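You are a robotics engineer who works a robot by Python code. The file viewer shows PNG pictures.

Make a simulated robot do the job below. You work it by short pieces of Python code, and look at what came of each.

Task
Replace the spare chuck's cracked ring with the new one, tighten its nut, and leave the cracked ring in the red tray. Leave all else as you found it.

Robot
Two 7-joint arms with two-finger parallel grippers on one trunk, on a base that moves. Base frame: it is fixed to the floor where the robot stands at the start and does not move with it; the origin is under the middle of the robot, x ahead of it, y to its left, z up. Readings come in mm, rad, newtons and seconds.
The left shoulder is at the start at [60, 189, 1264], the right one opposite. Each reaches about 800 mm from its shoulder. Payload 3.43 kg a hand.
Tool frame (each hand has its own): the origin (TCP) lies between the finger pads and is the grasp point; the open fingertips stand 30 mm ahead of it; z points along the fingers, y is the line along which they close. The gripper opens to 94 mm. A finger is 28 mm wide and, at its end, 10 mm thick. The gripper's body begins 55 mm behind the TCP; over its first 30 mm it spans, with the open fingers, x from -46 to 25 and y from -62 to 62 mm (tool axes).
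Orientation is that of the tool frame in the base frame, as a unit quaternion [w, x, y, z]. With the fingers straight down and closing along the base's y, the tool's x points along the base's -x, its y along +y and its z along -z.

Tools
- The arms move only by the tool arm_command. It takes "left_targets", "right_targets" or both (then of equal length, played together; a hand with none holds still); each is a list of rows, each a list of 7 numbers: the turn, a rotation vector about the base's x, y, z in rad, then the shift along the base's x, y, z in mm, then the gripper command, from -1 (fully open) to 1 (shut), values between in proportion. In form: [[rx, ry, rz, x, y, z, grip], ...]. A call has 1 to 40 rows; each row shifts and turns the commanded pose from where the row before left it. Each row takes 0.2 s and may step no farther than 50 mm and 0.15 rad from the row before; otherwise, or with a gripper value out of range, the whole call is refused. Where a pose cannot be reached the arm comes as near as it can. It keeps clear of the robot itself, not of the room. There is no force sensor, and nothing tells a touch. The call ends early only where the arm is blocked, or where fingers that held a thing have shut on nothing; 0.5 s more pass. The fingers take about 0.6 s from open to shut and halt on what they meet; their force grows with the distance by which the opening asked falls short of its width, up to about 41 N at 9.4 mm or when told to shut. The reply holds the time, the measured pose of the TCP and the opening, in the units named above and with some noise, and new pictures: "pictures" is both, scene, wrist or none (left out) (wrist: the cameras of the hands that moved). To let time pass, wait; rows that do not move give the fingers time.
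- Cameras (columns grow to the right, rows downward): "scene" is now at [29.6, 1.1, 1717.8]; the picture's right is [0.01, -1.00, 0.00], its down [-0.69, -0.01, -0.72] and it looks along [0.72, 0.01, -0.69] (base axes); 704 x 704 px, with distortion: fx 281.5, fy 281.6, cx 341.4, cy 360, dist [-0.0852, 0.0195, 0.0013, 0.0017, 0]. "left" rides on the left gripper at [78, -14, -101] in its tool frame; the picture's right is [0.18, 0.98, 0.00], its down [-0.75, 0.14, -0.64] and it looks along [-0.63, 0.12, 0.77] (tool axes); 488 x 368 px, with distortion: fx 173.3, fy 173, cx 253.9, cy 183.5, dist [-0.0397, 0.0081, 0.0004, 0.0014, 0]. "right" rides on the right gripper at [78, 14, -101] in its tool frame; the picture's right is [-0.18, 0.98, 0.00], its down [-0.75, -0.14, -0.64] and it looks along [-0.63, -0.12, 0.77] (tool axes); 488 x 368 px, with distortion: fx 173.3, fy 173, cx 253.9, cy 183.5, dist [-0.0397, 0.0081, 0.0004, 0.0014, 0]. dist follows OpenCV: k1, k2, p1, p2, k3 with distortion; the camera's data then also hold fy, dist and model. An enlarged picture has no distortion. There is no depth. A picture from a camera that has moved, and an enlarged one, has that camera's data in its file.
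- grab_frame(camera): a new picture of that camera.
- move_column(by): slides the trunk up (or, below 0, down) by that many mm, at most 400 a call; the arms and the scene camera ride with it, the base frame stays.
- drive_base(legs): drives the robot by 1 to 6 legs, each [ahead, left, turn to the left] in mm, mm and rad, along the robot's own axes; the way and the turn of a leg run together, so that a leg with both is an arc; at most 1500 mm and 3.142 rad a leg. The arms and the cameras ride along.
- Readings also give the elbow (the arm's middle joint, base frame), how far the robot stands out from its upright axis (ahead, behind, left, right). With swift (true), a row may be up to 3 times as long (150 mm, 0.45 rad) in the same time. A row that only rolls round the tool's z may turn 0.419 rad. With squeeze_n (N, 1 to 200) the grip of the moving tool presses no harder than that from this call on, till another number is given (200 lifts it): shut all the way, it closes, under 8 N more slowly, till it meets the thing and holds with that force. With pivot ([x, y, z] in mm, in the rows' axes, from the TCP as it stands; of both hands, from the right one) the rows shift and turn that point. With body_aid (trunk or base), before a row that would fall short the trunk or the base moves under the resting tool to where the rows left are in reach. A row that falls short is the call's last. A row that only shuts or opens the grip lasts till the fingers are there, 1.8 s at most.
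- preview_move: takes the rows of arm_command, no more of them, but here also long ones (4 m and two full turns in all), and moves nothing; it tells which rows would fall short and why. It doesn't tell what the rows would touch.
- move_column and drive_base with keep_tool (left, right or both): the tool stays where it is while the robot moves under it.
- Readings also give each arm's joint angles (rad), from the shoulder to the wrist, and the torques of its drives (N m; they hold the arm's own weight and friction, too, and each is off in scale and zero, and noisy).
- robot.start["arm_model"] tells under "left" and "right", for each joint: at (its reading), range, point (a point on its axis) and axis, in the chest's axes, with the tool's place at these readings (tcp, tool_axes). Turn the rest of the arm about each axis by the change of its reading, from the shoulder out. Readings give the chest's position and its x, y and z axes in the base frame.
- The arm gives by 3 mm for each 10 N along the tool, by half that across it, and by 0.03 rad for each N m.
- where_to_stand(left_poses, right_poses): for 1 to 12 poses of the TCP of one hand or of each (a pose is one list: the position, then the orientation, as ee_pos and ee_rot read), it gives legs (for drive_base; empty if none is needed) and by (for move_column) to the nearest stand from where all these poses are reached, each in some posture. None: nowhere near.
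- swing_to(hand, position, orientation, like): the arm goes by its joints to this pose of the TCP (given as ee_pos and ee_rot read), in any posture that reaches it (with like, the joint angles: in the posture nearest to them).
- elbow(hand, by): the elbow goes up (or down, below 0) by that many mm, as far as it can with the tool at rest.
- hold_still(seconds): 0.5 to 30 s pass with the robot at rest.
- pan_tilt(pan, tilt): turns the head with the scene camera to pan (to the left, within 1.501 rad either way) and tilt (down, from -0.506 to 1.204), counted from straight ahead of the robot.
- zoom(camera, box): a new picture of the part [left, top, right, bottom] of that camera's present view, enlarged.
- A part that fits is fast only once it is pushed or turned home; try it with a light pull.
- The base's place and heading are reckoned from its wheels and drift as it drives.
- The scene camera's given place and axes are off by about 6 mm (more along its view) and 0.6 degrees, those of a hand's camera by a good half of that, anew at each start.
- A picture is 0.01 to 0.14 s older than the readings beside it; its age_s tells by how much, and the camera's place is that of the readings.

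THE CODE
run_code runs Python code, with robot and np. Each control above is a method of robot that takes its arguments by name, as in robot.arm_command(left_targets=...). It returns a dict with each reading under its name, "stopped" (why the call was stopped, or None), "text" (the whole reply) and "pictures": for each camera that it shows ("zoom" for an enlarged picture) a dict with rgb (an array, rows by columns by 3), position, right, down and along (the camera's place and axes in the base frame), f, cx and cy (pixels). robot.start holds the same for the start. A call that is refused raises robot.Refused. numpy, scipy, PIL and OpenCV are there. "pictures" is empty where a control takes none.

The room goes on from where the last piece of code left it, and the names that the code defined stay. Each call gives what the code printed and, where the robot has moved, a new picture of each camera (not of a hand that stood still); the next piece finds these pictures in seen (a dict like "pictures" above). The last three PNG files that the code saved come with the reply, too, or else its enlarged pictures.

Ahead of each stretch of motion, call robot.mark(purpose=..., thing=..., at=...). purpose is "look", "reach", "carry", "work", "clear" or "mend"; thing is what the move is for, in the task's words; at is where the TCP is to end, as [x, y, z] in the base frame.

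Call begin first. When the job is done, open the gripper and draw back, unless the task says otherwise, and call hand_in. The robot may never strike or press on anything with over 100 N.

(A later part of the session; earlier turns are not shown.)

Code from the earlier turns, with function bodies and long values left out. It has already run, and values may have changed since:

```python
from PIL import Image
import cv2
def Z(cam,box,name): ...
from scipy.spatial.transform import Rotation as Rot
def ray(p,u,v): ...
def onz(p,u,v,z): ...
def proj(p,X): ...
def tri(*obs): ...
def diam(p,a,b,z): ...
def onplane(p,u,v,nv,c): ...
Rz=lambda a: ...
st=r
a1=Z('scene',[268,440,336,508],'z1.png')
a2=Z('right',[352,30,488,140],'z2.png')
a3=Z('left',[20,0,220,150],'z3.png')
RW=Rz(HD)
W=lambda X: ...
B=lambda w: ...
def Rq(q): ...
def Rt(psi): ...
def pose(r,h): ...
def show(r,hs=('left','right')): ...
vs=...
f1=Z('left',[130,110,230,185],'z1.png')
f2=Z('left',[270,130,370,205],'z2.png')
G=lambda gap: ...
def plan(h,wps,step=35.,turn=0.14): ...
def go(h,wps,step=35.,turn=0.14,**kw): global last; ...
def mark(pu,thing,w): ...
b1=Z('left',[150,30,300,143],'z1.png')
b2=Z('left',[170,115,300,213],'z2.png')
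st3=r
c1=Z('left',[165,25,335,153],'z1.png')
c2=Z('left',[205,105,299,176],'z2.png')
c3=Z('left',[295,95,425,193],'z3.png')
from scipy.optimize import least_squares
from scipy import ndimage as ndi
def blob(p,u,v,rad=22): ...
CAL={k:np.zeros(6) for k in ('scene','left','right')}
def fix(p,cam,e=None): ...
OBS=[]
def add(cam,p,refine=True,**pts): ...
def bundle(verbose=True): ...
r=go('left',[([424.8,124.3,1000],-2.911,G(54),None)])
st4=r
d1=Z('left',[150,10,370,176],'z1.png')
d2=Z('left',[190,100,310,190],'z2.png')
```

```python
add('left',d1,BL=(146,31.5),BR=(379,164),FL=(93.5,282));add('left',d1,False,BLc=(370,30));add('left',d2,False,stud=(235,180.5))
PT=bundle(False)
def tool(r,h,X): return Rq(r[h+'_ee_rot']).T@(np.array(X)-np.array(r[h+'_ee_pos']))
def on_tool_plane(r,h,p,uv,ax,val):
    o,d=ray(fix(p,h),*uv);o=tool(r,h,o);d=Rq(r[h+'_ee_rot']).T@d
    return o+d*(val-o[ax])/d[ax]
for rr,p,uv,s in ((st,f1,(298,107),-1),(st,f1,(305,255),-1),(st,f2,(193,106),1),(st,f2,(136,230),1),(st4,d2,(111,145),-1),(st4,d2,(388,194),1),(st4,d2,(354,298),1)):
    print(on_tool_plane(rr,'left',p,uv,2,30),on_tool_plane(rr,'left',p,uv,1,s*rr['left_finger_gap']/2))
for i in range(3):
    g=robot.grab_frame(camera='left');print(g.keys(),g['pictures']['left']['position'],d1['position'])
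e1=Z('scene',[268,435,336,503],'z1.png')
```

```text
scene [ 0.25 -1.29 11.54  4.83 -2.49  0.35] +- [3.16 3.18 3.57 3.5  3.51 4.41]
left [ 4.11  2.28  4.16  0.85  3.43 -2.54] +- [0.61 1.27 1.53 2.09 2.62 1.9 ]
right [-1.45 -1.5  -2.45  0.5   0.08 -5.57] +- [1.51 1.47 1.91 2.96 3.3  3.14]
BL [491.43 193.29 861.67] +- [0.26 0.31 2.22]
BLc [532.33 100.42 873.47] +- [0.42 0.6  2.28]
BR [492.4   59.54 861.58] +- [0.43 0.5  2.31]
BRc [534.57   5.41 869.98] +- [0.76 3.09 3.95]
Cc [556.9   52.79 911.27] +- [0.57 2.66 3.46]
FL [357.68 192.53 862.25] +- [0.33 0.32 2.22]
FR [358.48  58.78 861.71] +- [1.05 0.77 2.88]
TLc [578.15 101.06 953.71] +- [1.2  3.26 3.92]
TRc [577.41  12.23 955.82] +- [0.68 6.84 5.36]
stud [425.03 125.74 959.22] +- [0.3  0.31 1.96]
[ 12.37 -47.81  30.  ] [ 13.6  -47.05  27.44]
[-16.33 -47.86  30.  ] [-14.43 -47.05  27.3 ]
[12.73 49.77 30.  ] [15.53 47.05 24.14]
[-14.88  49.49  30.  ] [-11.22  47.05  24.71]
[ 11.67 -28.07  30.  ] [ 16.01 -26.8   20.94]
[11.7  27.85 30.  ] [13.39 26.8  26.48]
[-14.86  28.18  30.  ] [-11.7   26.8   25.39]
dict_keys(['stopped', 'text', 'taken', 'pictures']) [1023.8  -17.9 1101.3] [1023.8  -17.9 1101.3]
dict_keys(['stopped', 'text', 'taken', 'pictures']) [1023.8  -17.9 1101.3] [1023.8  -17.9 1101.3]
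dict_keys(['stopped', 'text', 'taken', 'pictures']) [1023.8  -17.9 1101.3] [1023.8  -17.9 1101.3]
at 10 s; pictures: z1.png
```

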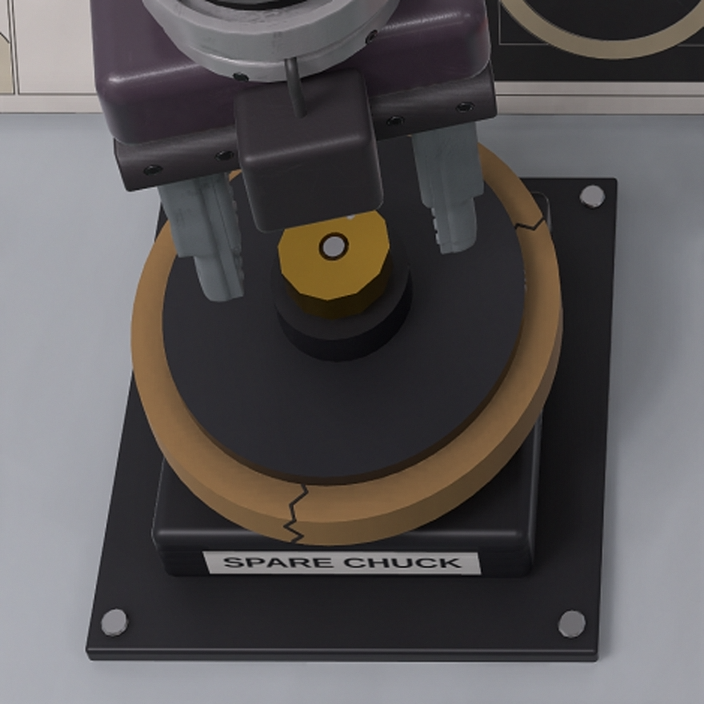

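```python
TIPS=[('left',st,f1,(298,107),1,-1),('left',st,f1,(305,255),-1,-1),('left',st,f2,(193,106),1,1),('left',st,f2,(136,230),-1,1),('left',st4,d2,(111,145),1,-1),('left',st4,d2,(388,194),1,1),('left',st4,d2,(354,298),-1,1)]
def bundle(verbose=True):
    global PC
    names=sorted({o[2] for o in OBS});names=[k for k in names if sum(o[2]==k for o in OBS)>1]
    X0=[tri(*[(o[1],*o[3]) for o in OBS if o[2]==k])[0] for k in names];cams=['scene','left','right']
    sig=np.array([5,5,8,8,8,8]+[3,3,4,5,5,5]*2,float);obs=[o for o in OBS if o[2] in names]
    keys=sorted({tuple(o[1]['position']) for o in obs});n0=18+3*len(names);ps=np.array([.5,.5,.5,2,2,2])
    def res(x,raw=False):
        out=[]
        for cam,p,k,uv in obs:
            q=fix(p,cam,x[6*cams.index(cam):][:6]+x[n0+3+6*keys.index(tuple(p['position'])):][:6]);X=x[18+3*names.index(k):][:3]
            o,d=ray(q,*uv);e=(X-o)-d*((X-o)@d)
            out.append(e if raw else e/(0.1+0.7*np.linalg.norm(X-o)/p['f']))
        if raw: return out
        w,dy,dz=x[n0:n0+3]
        for h,rr,p,uv,sx,sy in TIPS:
            X=np.array(rr[h+'_ee_pos'])+Rq(rr[h+'_ee_rot'])@np.array([sx*(13.3+w),sy*(rr[h+'_finger_gap']/2+0.7+dy),29.5+dz])
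            o,d=ray(fix(p,h,x[6*cams.index(h):][:6]),*uv);out.append(((X-o)-d*((X-o)@d))/0.6)
        P={k:x[18+3*i:][:3] for i,k in enumerate(names)};S=np.array([P[k] for k in ('FL','FR','BR','BL')])
        out+=[(S[:,2]-S[:,2].mean())/0.3,(S.mean(0)-P['stud'])[:2]/0.3,x[n0:n0+3]/0.6]
        return np.concatenate(out+[x[:18]/sig,(x[n0+3:].reshape(-1,6)/ps).ravel()])
    s=least_squares(res,np.concatenate([np.zeros(18),np.ravel(X0),np.zeros(3+6*len(keys))]))
    sd=np.sqrt(np.diag(np.linalg.inv(s.jac.T@s.jac)))
    for i,c in enumerate(cams): CAL[c]=s.x[6*i:6*i+6];print(c,CAL[c],'+-',sd[6*i:6*i+6])
    PT={k:W(s.x[18+3*i:][:3]) for i,k in enumerate(names)}
    for i,k in enumerate(names):
        if not k.endswith('c'): print(k,PT[k],'+-',sd[18+3*i:][:3])
    PC=dict(zip(keys,s.x[n0+3:].reshape(-1,6)));print('cost',s.cost,'tips',s.x[n0:n0+3])
    if verbose: print(np.array(list(PC.values())));print([(o[0][0],o[2],round(float(np.linalg.norm(e)),2)) for o,e in zip(obs,res(s.x,True))])
    return PT
PT=bundle()
def fx(p,cam): return fix(p,cam,CAL[cam]+PC.get(tuple(p['position']),0))
def circ(c,rad,z,N=90):
    a=np.linspace(0,2*np.pi,N,endpoint=False);return np.array([B([c[0]+rad*np.cos(t),c[1]+rad*np.sin(t),z]) for t in a])
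def overlay(p,cam,circles,name,s=2):
    im=cv2.resize(np.ascontiguousarray((255*(p['rgb']/255.)**0.6).astype(np.uint8)),None,fx=s,fy=s,interpolation=cv2.INTER_CUBIC)
    cols=[(255,0,0),(0,255,0),(0,200,255),(255,0,255),(255,255,0),(0,0,255),(255,128,0),(255,255,255)]
    for i,cc in enumerate(circles):
        for u,v in proj(fx(p,cam),circ(*cc)): cv2.circle(im,(int(round((u+.5)*s-.5)),int(round((v+.5)*s-.5))),1,cols[i%8],-1)
    Image.fromarray(im).save(name)
def fit_axis_circle(c,items):
    def res(x): return [np.linalg.norm(W(onz(fx(p,cam),*uv,x[1]))[:2]-c[:2])-x[0] for cam,p,uvs in items for uv in uvs]
    s=least_squares(res,[30,930]);return s.x,np.array(s.fun)
CH=PT['stud']
print('nut top',fit_axis_circle(CH,[('scene',a1,vs),('left',d2,[(222,110),(262,117),(294,140),(308,174),(301,208),(277,233),(243,243),(207,239),(179,217),(163,185),(167,150),(189,123)])]))
print('plate top',fit_axis_circle(CH,[('scene',a1,[(165,270),(360,82),(526,245),(330,428)]),('left',d1,[(220,139),(108,240),(330,250),(225,361)]),('right',a2,[(176,280),(419,160),(350,118),(245,334)])]))
print('ring top',fit_axis_circle(CH,[('scene',a1,[(133,285),(365,62),(297,471),(545,170),(178,158)]),('right',a2,[(361,102),(156,304),(435,146)])]))
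print('ring bot',fit_axis_circle(CH,[('scene',a1,[(293,492),(340,496),(450,460),(530,380)]),('right',a2,[(353,89),(135,297),(134,270)]),('left',d1,[(225,104)])]))
```

```text
scene [ 0.18 -1.5  11.18  2.29 -0.87  1.75] +- [3.23 3.22 4.2  3.77 4.   3.84]
left [3.98 0.83 5.54 0.25 1.37 1.93] +- [0.51 0.58 1.06 2.8  3.09 2.46]
right [-2.61 -2.7  -2.2   1.25 -1.54 -5.02] +- [2.25 1.91 2.25 3.8  4.06 3.82]
BL [491.62 193.12 858.36] +- [0.53 0.55 1.76]
BR [491.94  58.61 858.35] +- [0.68 0.88 1.75]
FL [357.01 192.97 858.36] +- [0.63 0.59 1.75]
FR [357.4   58.27 858.35] +- [0.95 0.71 1.76]
stud [424.51 125.66 956.26] +- [0.52 0.47 1.27]
cost 13.361315069859344 tips [ 0.16 -0.09 -0.13]
[[ 0.   -0.02  0.04  0.14 -0.05  0.11]
 [-0.07 -0.07 -0.03  0.2  -0.25 -0.8 ]
 [ 0.27 -0.11  0.48  0.34  0.62  0.59]
 [-0.53  0.06 -0.38  0.03 -1.18 -0.61]
 [ 0.3   0.09 -0.02 -0.11  1.06  0.09]
 [-0.01  0.09 -0.02 -0.46 -0.25 -0.14]]
[('s', 'stud', 0.04), ('s', 'FL', 0.04), ('s', 'FR', 0.06), ('s', 'BR', 0.07), ('s', 'BLc', 0.07), ('r', 'stud', 0.19), ('r', 'FL', 0.26), ('r', 'FR', 0.21), ('r', 'BR', 0.32), ('l', 'BL', 0.19), ('l', 'BRc', 0.16), ('l', 'BLc', 0.24), ('l', 'TRc', 0.24), ('l', 'Cc', 0.23), ('l', 'FL', 0.14), ('l', 'BL', 0.2), ('l', 'stud', 0.34), ('l', 'BRc', 0.29), ('l', 'BLc', 0.35), ('l', 'TLc', 0.21), ('l', 'Cc', 0.18), ('l', 'FL', 0.24), ('l', 'BL', 0.05), ('l', 'BR', 0.16), ('l', 'stud', 0.14), ('l', 'BLc', 0.24), ('l', 'BRc', 0.2), ('l', 'TLc', 0.16), ('l', 'TRc', 0.08), ('l', 'Cc', 0.08), ('l', 'BL', 0.12), ('l', 'BR', 0.14), ('l', 'FL', 0.29), ('l', 'BLc', 0.09), ('l', 'stud', 0.05)]
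nut top (array([ 16.2 , 956.12]), array([-0.37,  0.1 , -0.04,  0.04,  0.58,  0.6 ,  0.16,  0.04, -0.34,
       -0.19,  0.14,  0.06, -0.15, -0.64, -0.37, -0.04,  0.17,  0.23,
        0.01,  0.38, -0.17, -0.06, -0.04, -0.08]))
plate top (array([ 53.13, 925.64]), array([-0.16, -0.07,  0.02,  0.06,  0.27, -0.29, -0.73, -0.32,  0.08,
        0.56,  0.19,  0.4 ]))
ring top (array([ 62.07, 922.27]), array([ 0.69, -0.35,  2.05,  0.69,  0.18, -3.16, -0.36,  0.26]))
ring bot (array([ 63.33, 904.78]), array([ 0.09,  0.38, -0.21, -0.45,  0.01,  0.04,  0.01,  0.13]))
at 10 s; pictures: none, as the robot has not moved
```

```python
cs=[(CH,16.2,956.1),(CH,16.2,942),(CH,20,942),(CH,20,925.6),(CH,53.1,925.6),(CH,63.3,921),(CH,63.3,905)]
overlay(a2,'right',cs,'z1.png',2);overlay(a1,'scene',cs,'z2.png',1);overlay(d2,'left',cs,'z3.png',2)
rows=[[0,0,0.4,0,0,0.2,1.0]]*3
try: print(robot.preview_move(left_targets=rows)['text'])
except Exception as e: print(e)
```

```text
every row is in reach
at 10 s; pictures: scene, z1.png, z2.png, z3.png
```

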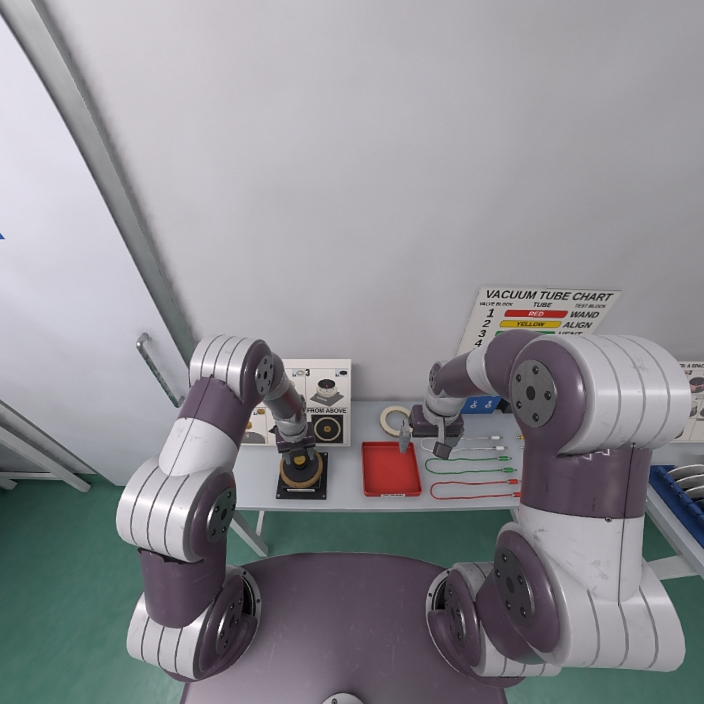

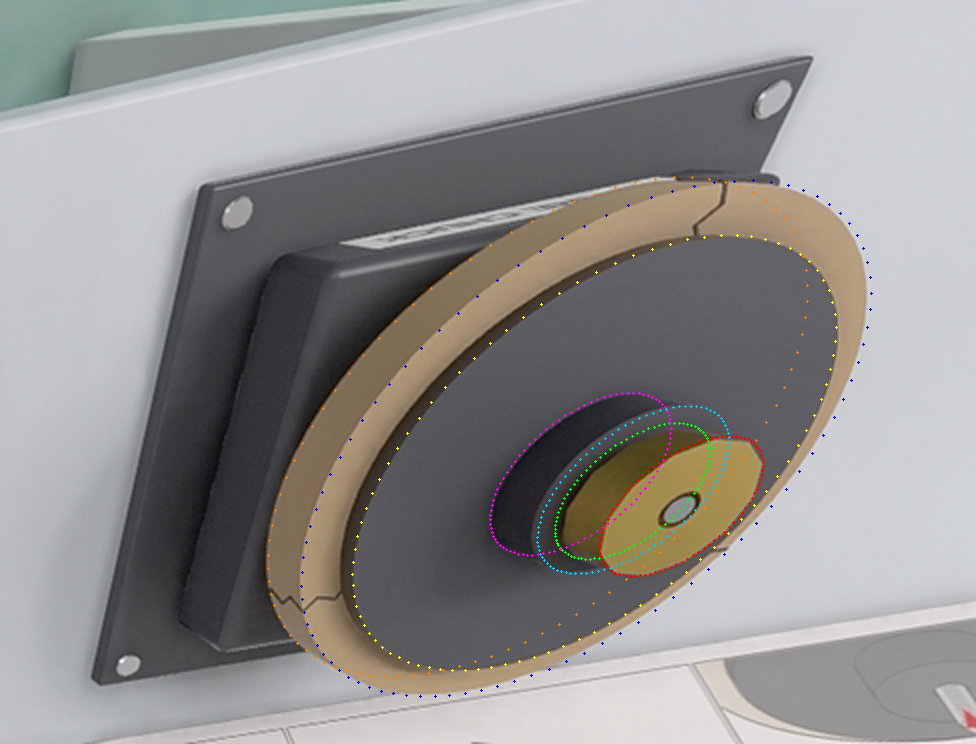

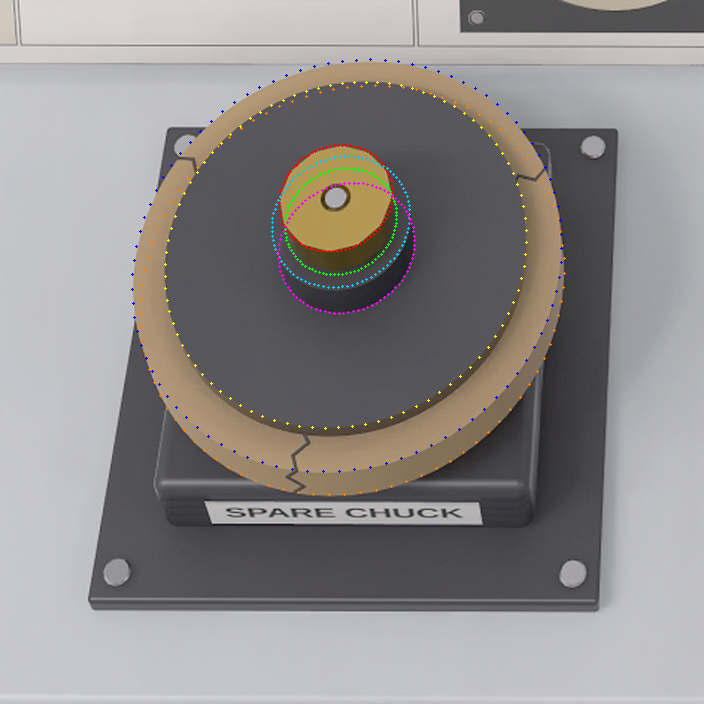

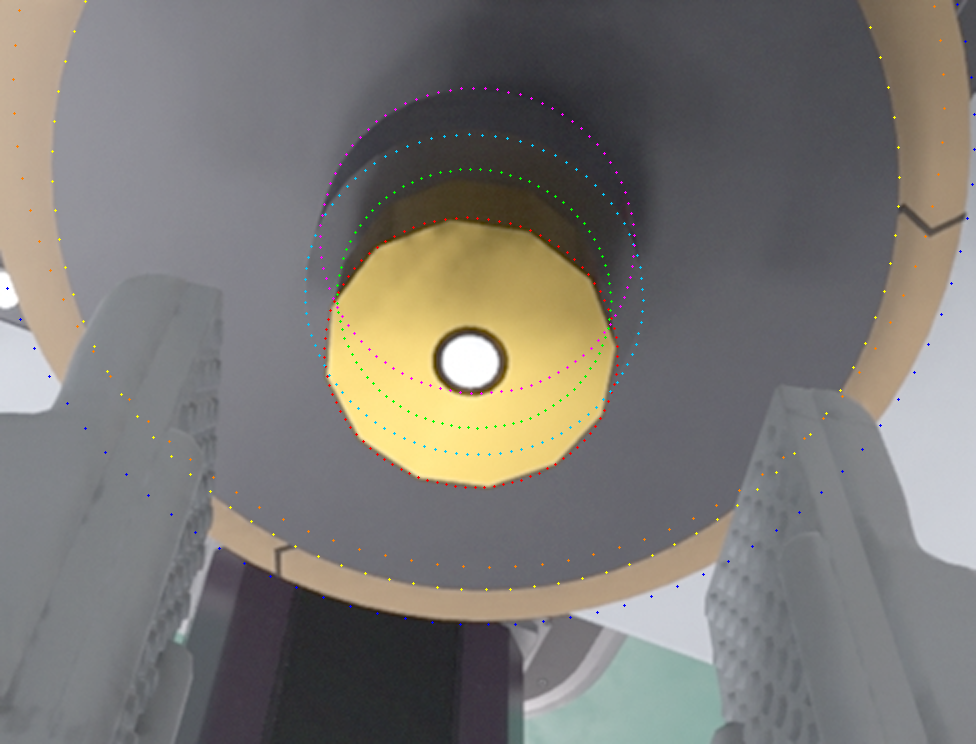

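```python
mark('reach','nut',[424.5,125.7,973.5])
r=go('left',[([425.8,126.7,972.7],-2.911,G(50),3)])
st5=r
g1=Z('left',[190,110,310,200],'z1.png')
X=onz(fx(g1,'left'),*blob(g1,*proj(fx(g1,'left'),B(CH))[0],30),956.1);print(W(X),tool(r,'left',X))
```

```text
cmd [425.8 126.7 972.7] -2.911
left [424.35 124.75 974.  ] psi -2.908 tilt(mrad) [ 3.36 -2.95] gap 50.4 q [-0.18  0.62  0.53  1.7  -0.01  0.3  -2.72] tau [  1.05 -12.08  -7.11  -2.65   0.04  -0.02   0.03]
stopped None t 11.1 chest [527.4, 101.2, 1264.6]
blob off 235.91368465683448 221.1349418537359 238.5286506469501 219.24584103512015
[424.41 125.62 956.1 ] [ 0.3  -0.77 17.9 ]
at 11 s; pictures: scene, left, z1.png
```

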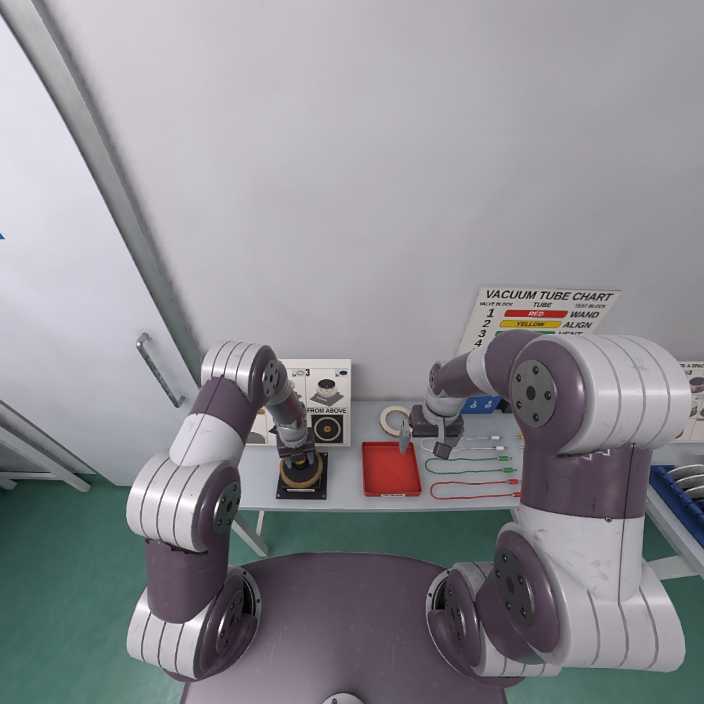

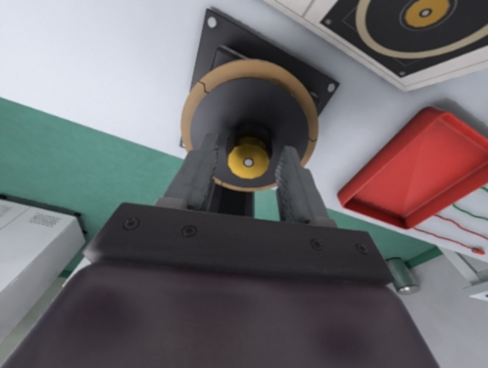

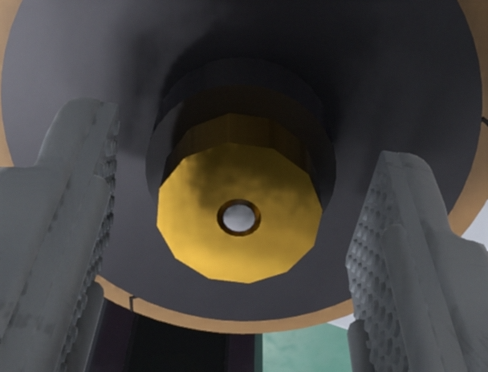

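```python
mark('work','nut',[424.5,125.7,974])
r=go('left',[(None,None,1.0,1),([425.8,127.0,973.0],-2.911+1.05,1.0,8)])
g2=Z('left',[190,110,310,200],'z1.png')
```

```text
cmd [425.8 127.  973. ] -1.861
left [424.04 125.85 971.8 ] psi -1.861 tilt(mrad) [4.91 6.32] gap 28.8 q [-0.17  0.62  0.53  1.69  0.02  0.3  -1.7 ] tau [  1.49 -12.31  -6.86  -2.3   -0.19   0.08   0.09]
stopped None t 13.5 chest [526.3, 99.5, 1264.7]
at 13 s; pictures: scene, left, z1.png
```

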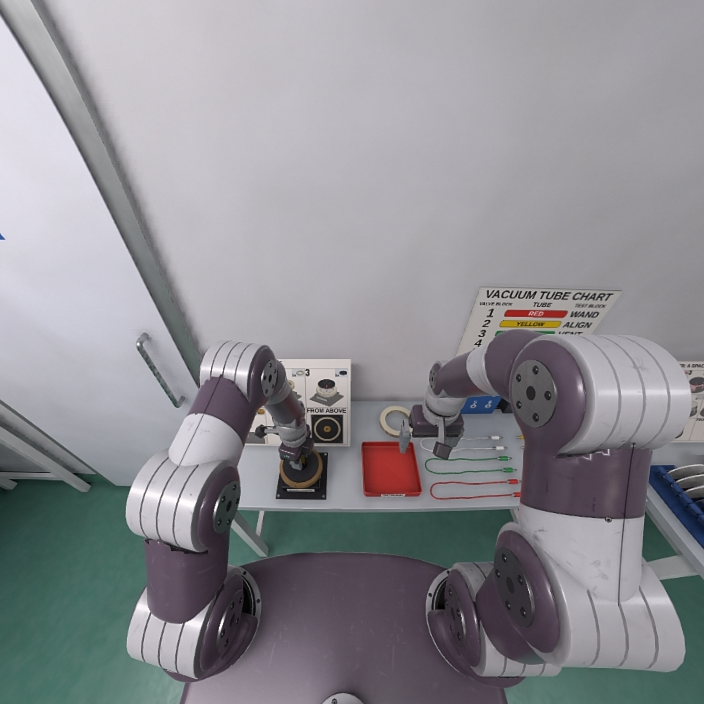

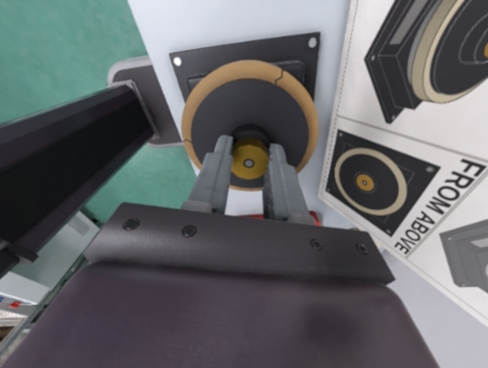

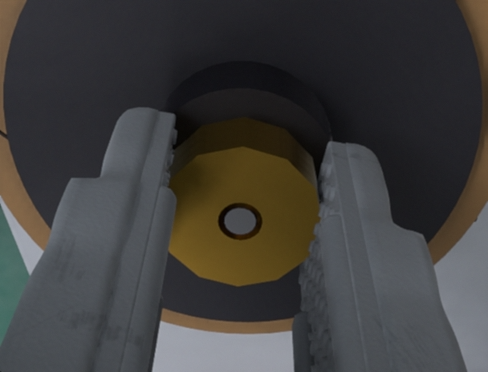

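```python
try:
    r=go('left',[([425.8,126.8,974.5],2.70,1.0,None)],turn=0.39)
except robot.Refused as e:
    print('refused',e)
    r=go('left',[(None,2.70,1.0,None)],turn=0.39)
st6=r
g3=Z('left',[190,110,310,200],'z1.png')
g3b=Z('left',[140,0,380,180],'z2.png')
g3s=Z('scene',[268,435,336,503],'z3.png')
```

```text
cmd [425.8 126.8 974.5] 2.700
left [425.09 125.08 974.6 ] psi 2.700 tilt(mrad) [ 0.1 -2. ] gap 28.8 q [-0.18  0.6   0.56  1.68 -0.01  0.31  2.88] tau [  0.25 -12.64  -7.02  -2.54   0.11  -0.11   0.05]
stopped None t 16.3 chest [526.6, 101.4, 1263.9]
at 16 s; pictures: scene, left, z1.png, z2.png, z3.png
```

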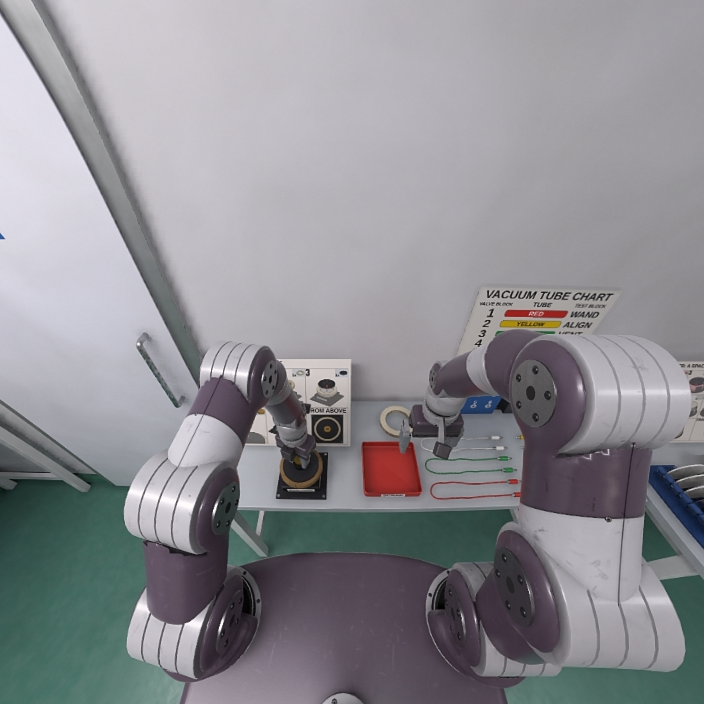

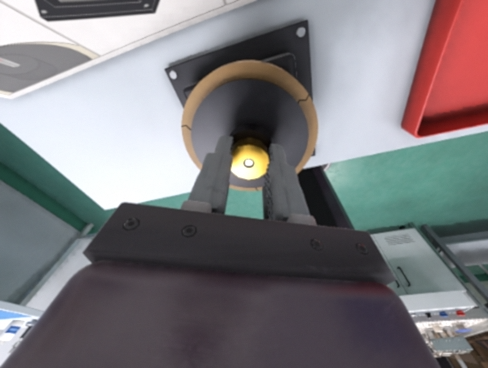

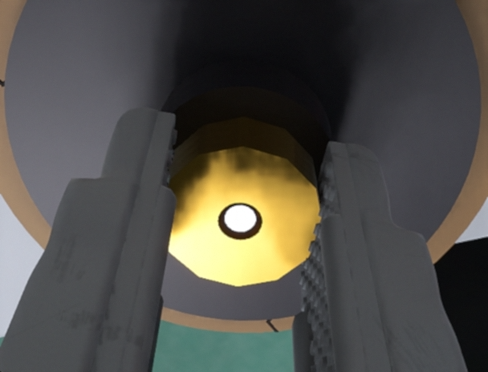

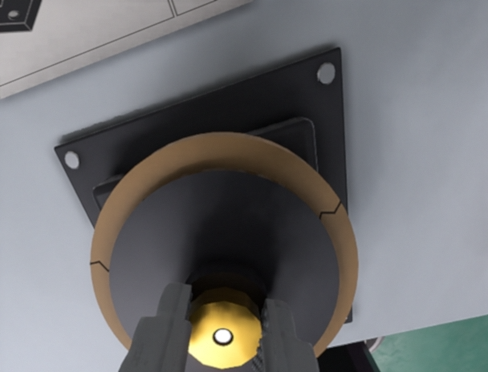

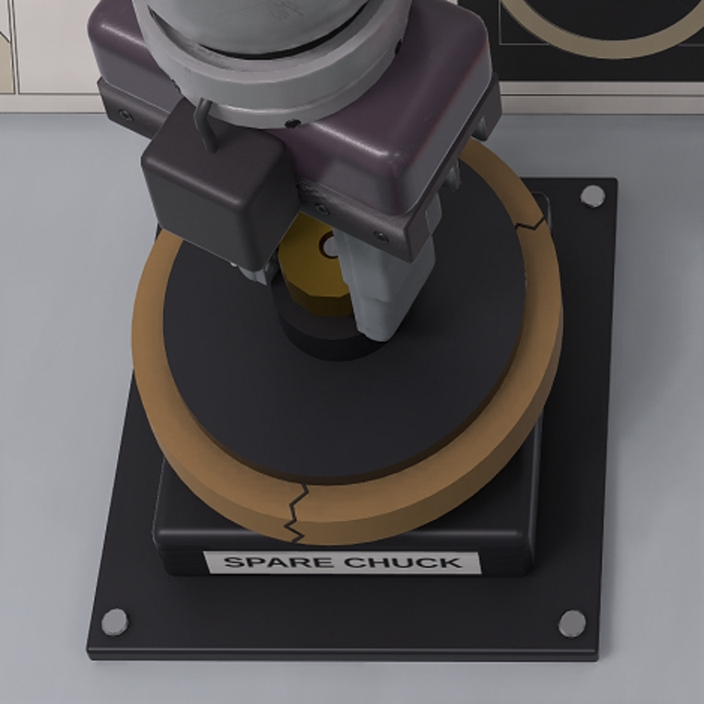

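```python
NX,NY=425.7,127.1
r=go('left',[(None,None,G(43),1),([NX,NY,973.8],-3.08,None,None),(None,None,1.0,1),([NX,NY,977.5],2.72,1.0,None)],turn=0.39)
g4=Z('left',[190,110,310,200],'z1.png')
g4s=Z('scene',[268,435,336,503],'z3.png')
```

```text
cmd [425.7 127.1 977.5] 2.720
left [424.57 125.94 976.5 ] psi 2.718 tilt(mrad) [ 0.12 -2.  ] gap 30.9 q [-0.18  0.59  0.56  1.67 -0.01  0.31  2.9 ] tau [  0.66 -14.53  -8.65  -3.26   0.16  -0.01   0.  ]
stopped None t 24.2 chest [526.3, 100.6, 1264.9]
at 24 s; pictures: scene, z1.png, z3.png
```

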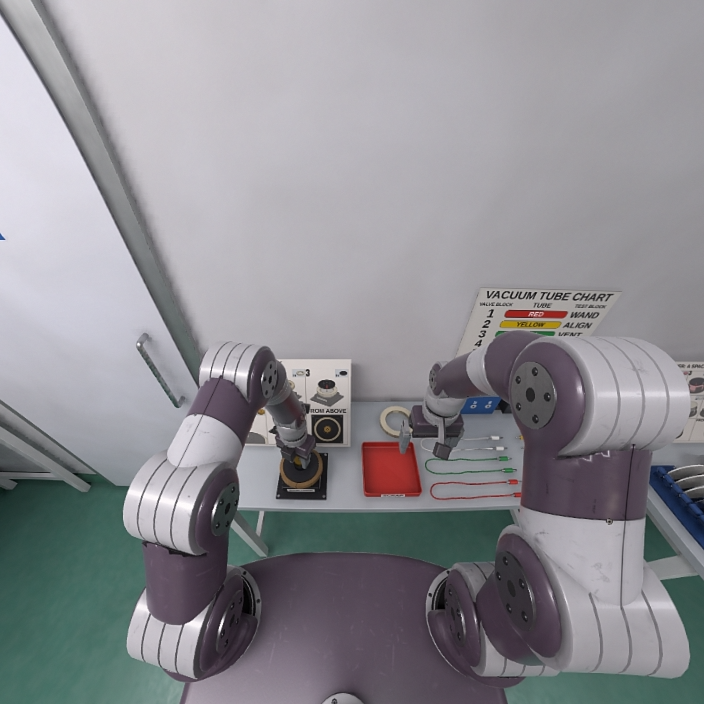

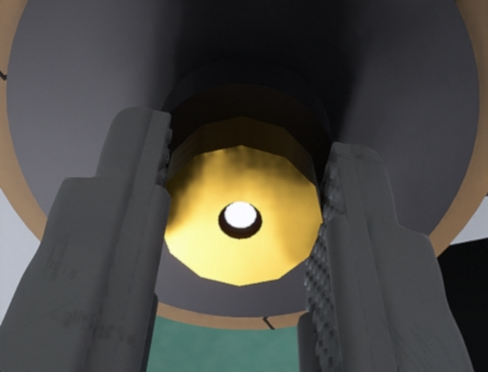

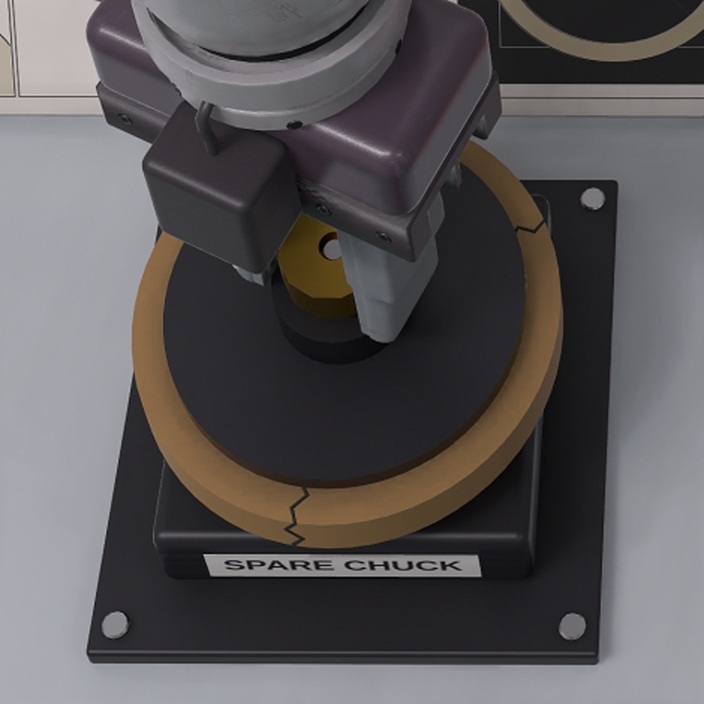

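```python
def unscrew(z0,z1):
    mark('work','nut',[424.5,125.7,z1])
    r=go('left',[([NX,NY,z0+1],None,G(43),1),(None,None,G(43),1),([NX,NY,z0],-3.08,None,None),(None,None,1.0,1),([NX,NY,z1],2.72,1.0,None)],turn=0.39)
    Z('left',[190,110,310,200],'z1.png');Z('scene',[268,435,336,503],'z3.png');return r
def unscrew(z0,z1):
    mark('work','nut',[424.5,125.7,z1])
    r=go('left',[(None,None,G(43),1),([NX,NY,z0],-3.08,None,None),(None,None,1.0,1),([NX,NY,z1],2.72,1.0,None)],turn=0.39)
    Z('left',[190,110,310,200],'z1.png');Z('scene',[268,435,336,503],'z3.png');return r
r=unscrew(974.8,979.3)
```

```text
cmd [425.7 127.1 979.3] 2.720
left [424.54 126.97 976.8 ] psi 2.713 tilt(mrad) [5.99 0.34] gap 29.0 q [-0.17  0.6   0.56  1.68  0.    0.31  2.89] tau [  0.66 -15.21  -9.31  -3.55  -0.03   0.15   0.02]
stopped None t 31.8 chest [526.5, 100.1, 1265.7]
at 32 s; pictures: scene, z1.png, z3.png
```

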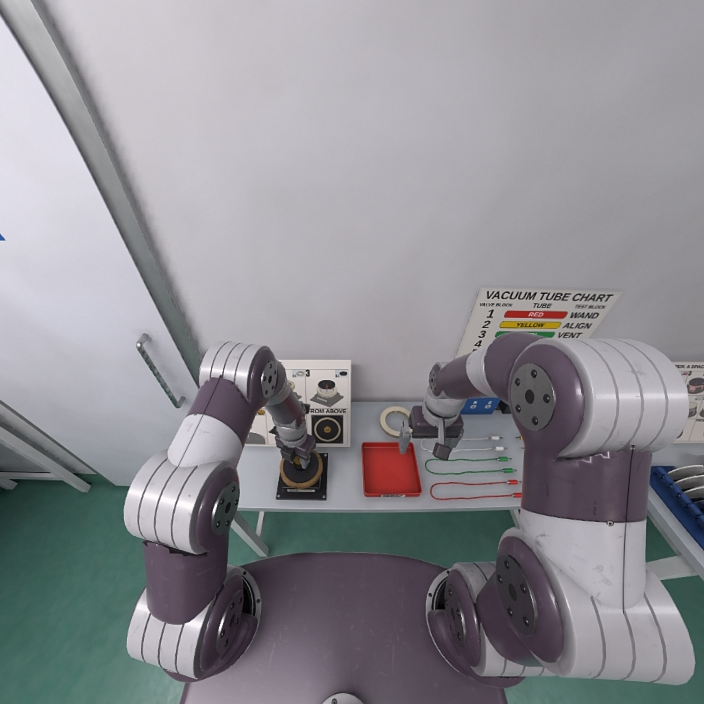

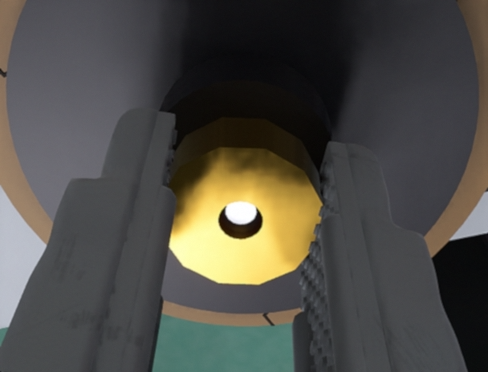

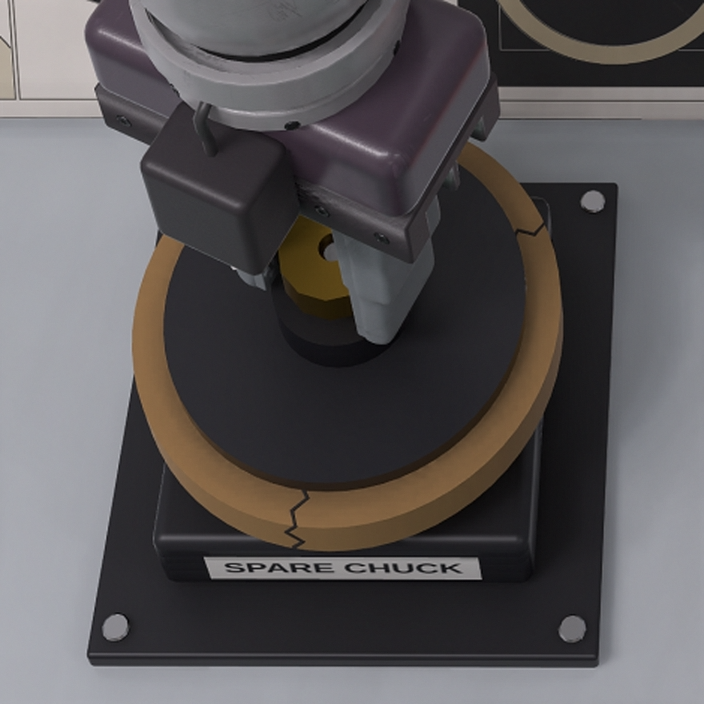

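```python
k=3
while k<5:
    z0=974.8+1.15*(k-2);r=unscrew(z0,z0+4.3);k+=1
    t=r['left_joint torques']
    if r['stopped'] or t[1]+t[2]>-21.8: break
print('strokes',k)
```

```text
cmd [425.7  127.1  980.25] 2.720
left [424.06 127.38 978.3 ] psi 2.720 tilt(mrad) [ 4.11 -1.76] gap 30.9 q [-0.18  0.6   0.55  1.68 -0.01  0.31  2.9 ] tau [  1.1  -15.45  -9.9   -3.97  -0.01   0.     0.04]
stopped None t 39.5 chest [526.4, 100.6, 1267.6]
cmd [425.7 127.1 981.4] 2.720
left [425.76 126.88 983.  ] psi 2.718 tilt(mrad) [3.76 4.23] gap 28.8 q [-0.17  0.58  0.58  1.66  0.01  0.33  2.88] tau [  0.55 -12.19  -7.04  -2.59  -0.11   0.04   0.02]
stopped None t 47.2 chest [527.4, 101.3, 1267.0]
strokes 5
at 47 s; pictures: scene, left, z1.png, z3.png
```

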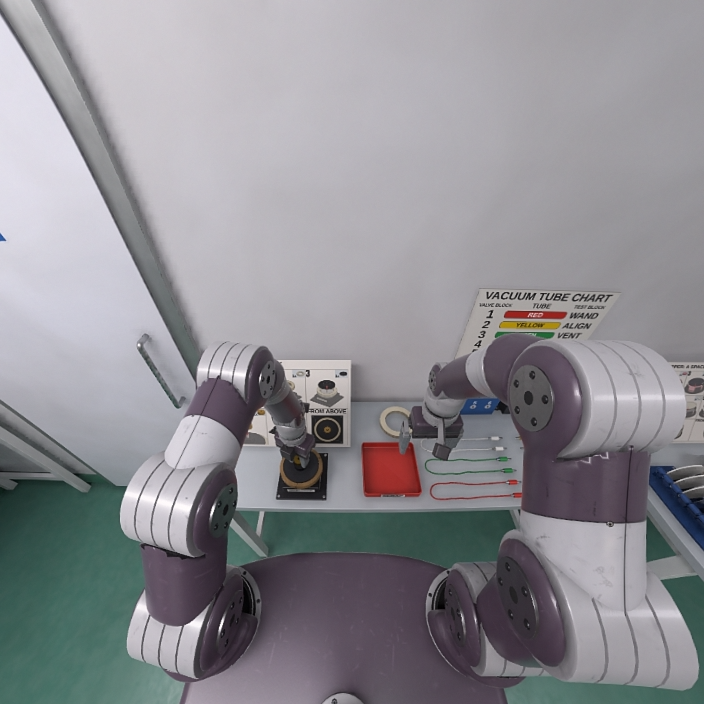

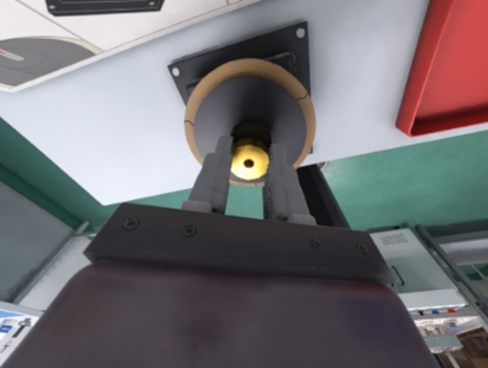

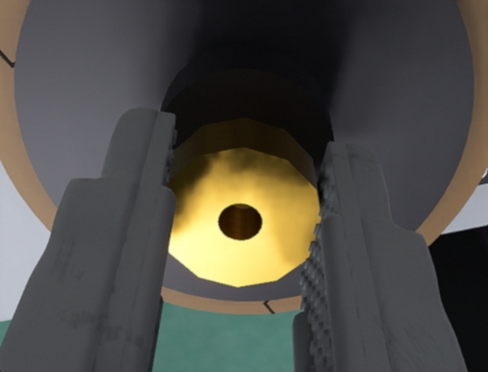

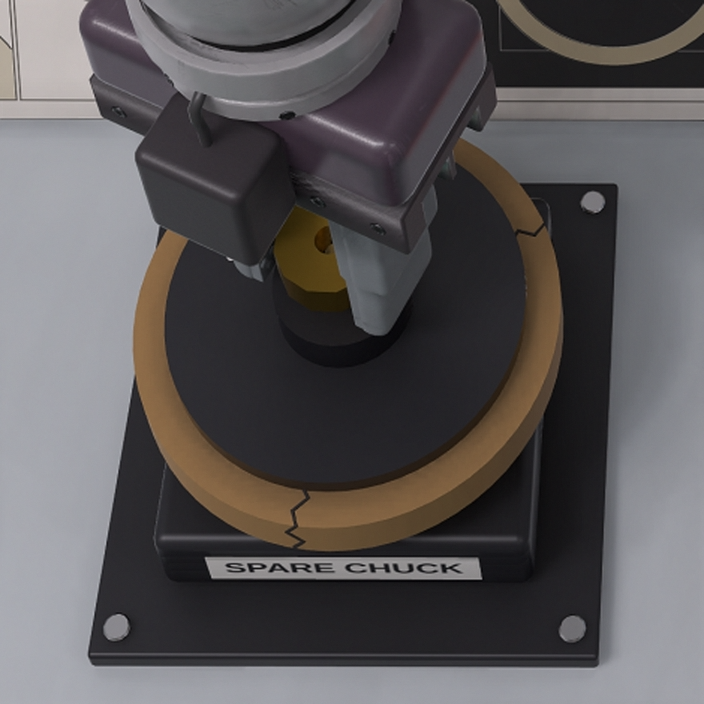

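```python
A=fx(a1,'scene')
cF=[tri((A,598,599),(fx(a2,'right'),106,96))[0]];print('base top corner',W(cF[0]))
print('base bottom',W(onplane(A,345,610,RW[:,0],B([349.5,0,0])@RW[:,0])),W(onplane(A,345,599,RW[:,0],B([349.5,0,0])@RW[:,0])))
print('card corner',W(tri((fx(a3,'left'),68,181),(fx(b2,'left'),198,312),(fx(c3,'left'),122,285))[0]))
mark('carry','nut',[425,262,884])
r=go('left',[([NX,NY,1003],None,None,3),([425.7,160,1008],None,None,2),([425.7,225,995],None,None,2),([425.7,255,960],None,None,2),([425.7,263,920],None,None,2),([425.7,263,892],None,None,2)])
h1=Z('left',[190,110,310,200],'z1.png')
```

```text
base top corner [351.18  50.66 856.83]
base bottom [349.5  125.29 850.43] [349.5  124.41 859.03]
card corner [525.3  -25.7  851.94]
cmd [425.7 263.  892. ] 2.720
left [424.39 263.14 890.9 ] psi 2.722 tilt(mrad) [3.99 0.24] gap 28.8 q [0.2  0.84 0.63 1.48 0.   0.2  2.52] tau [  0.56 -13.77  -6.39  -1.64   0.11  -0.07   0.  ]
stopped None t 50.3 chest [527.2, 101.6, 1267.7]
at 50 s; pictures: scene, left, z1.png
```

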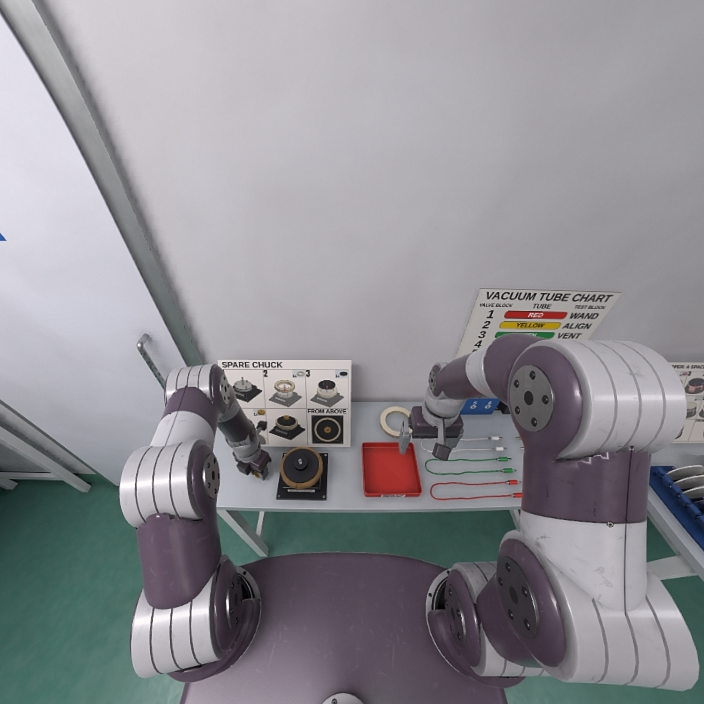

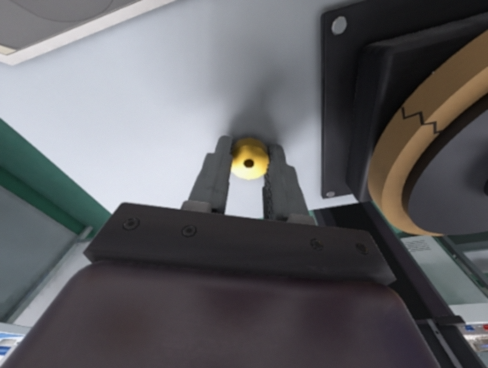

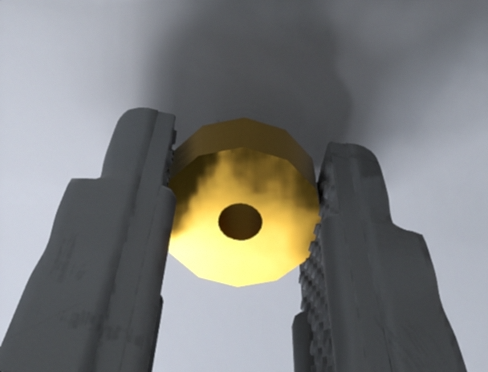

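```python
h2=Z('left',[300,0,488,230],'z2.png')
r=go('left',[([425.7,263,883.5],None,None,3)])
h1=Z('left',[190,110,310,200],'z1.png')
h3=Z('scene',[228,430,338,510],'z3.png')
```

```text
cmd [425.7 263.  883.5] 2.720
left [424.2  263.26 883.9 ] psi 2.722 tilt(mrad) [3.99 0.24] gap 28.8 q [0.2  0.86 0.63 1.46 0.   0.19 2.52] tau [  0.59 -13.72  -6.37  -1.73   0.04  -0.07   0.06]
stopped None t 51.2 chest [527.1, 101.7, 1267.7]
at 51 s; pictures: scene, left, z2.png, z1.png, z3.png
```

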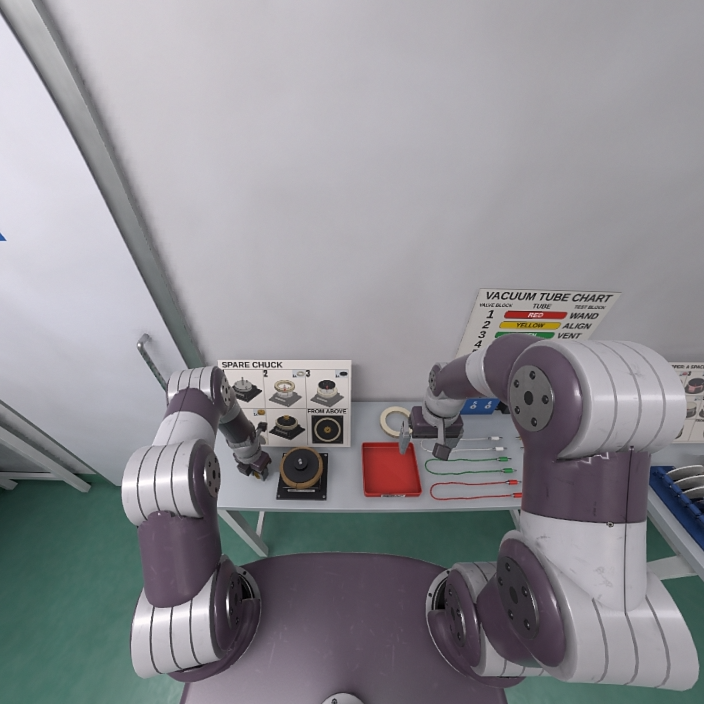

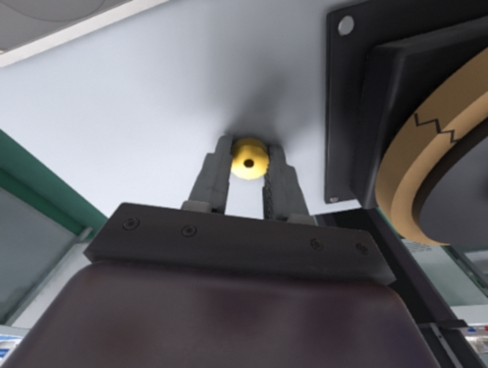

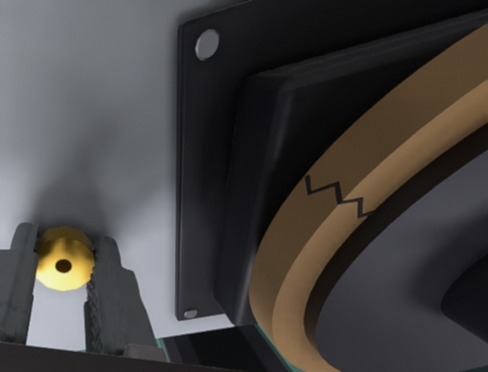

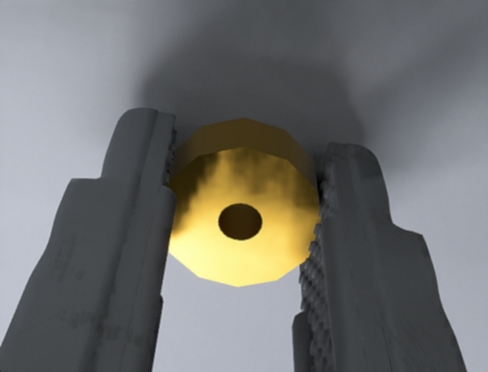

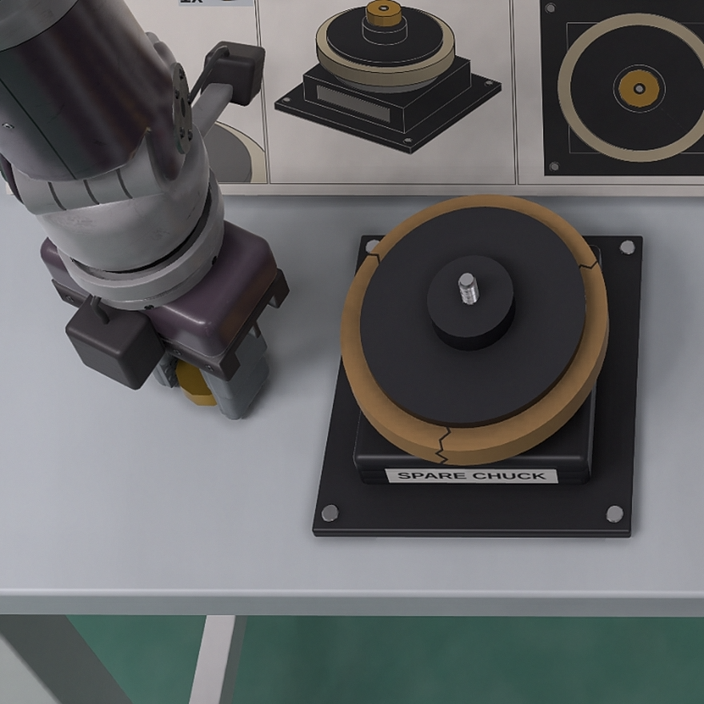

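```python
r=go('left',[([425.7,263,880.0],None,None,2)])
h1=Z('left',[190,110,310,200],'z1.png')
```

```text
cmd [425.7 263.  880. ] 2.720
left [424.53 263.69 882.8 ] psi 2.722 tilt(mrad) [3.99 0.24] gap 28.8 q [0.2  0.87 0.63 1.46 0.   0.19 2.52] tau [  0.48 -11.19  -5.55  -1.91   0.16  -0.07  -0.01]
stopped None t 51.9 chest [525.9, 101.3, 1268.6]
at 52 s; pictures: scene, z1.png
```

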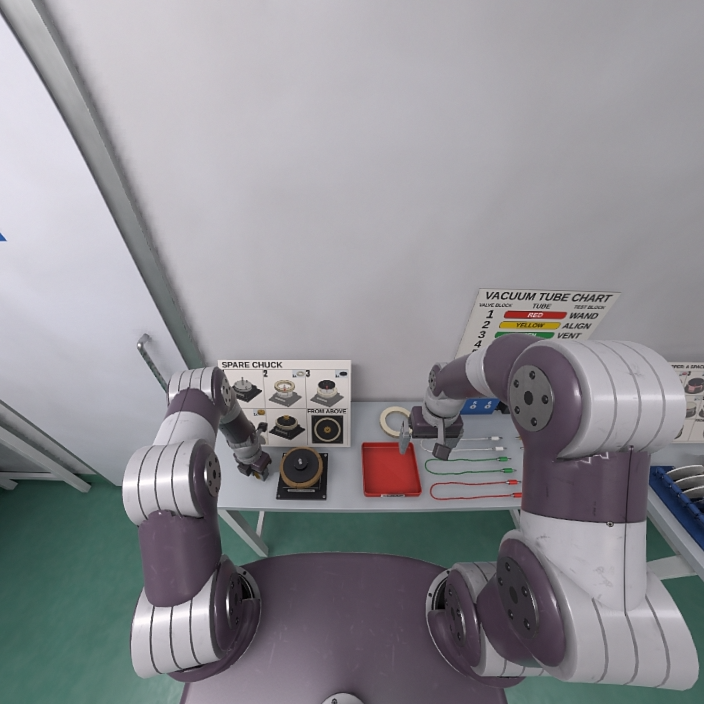

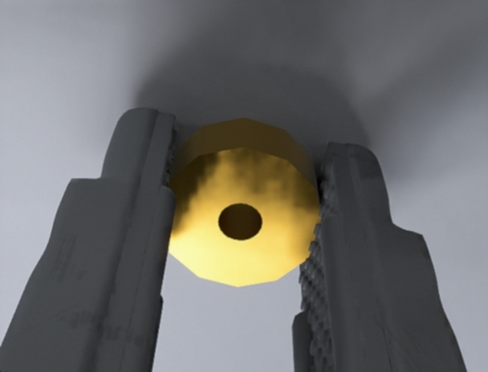

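```python
NUT_REST=dict(cmd=np.array([425.7,263,882.3]),meas=pose(r,'left')[0],pic=h1)
mark('reach','plate that holds the cracked ring',[424.5,125.7,958])
r=go('left',[(None,None,G(44),1),([425.7,263,910],None,G(50),2),([425.7,255,960],None,G(58),2),([425.7,215,995],None,None,2),([425.7,155,1003],None,None,2),([NX,NY,995],None,None,2),([NX,126.6,957.5],None,None,3)])
i1=Z('left',[180,100,320,205],'z1.png')
i2=Z('scene',[228,430,338,510],'z3.png')
```

```text
cmd [425.7 126.6 957.5] 2.720
left [425.17 126.88 957.6 ] psi 2.722 tilt(mrad) [ 4.11 -1.75] gap 57.5 q [-0.18  0.67  0.56  1.65 -0.    0.27  2.9 ] tau [  1.19 -12.08  -6.6   -2.56   0.    -0.09   0.01]
stopped None t 55.3 chest [526.3, 100.9, 1267.2]
at 55 s; pictures: scene, left, z1.png, z3.png
```

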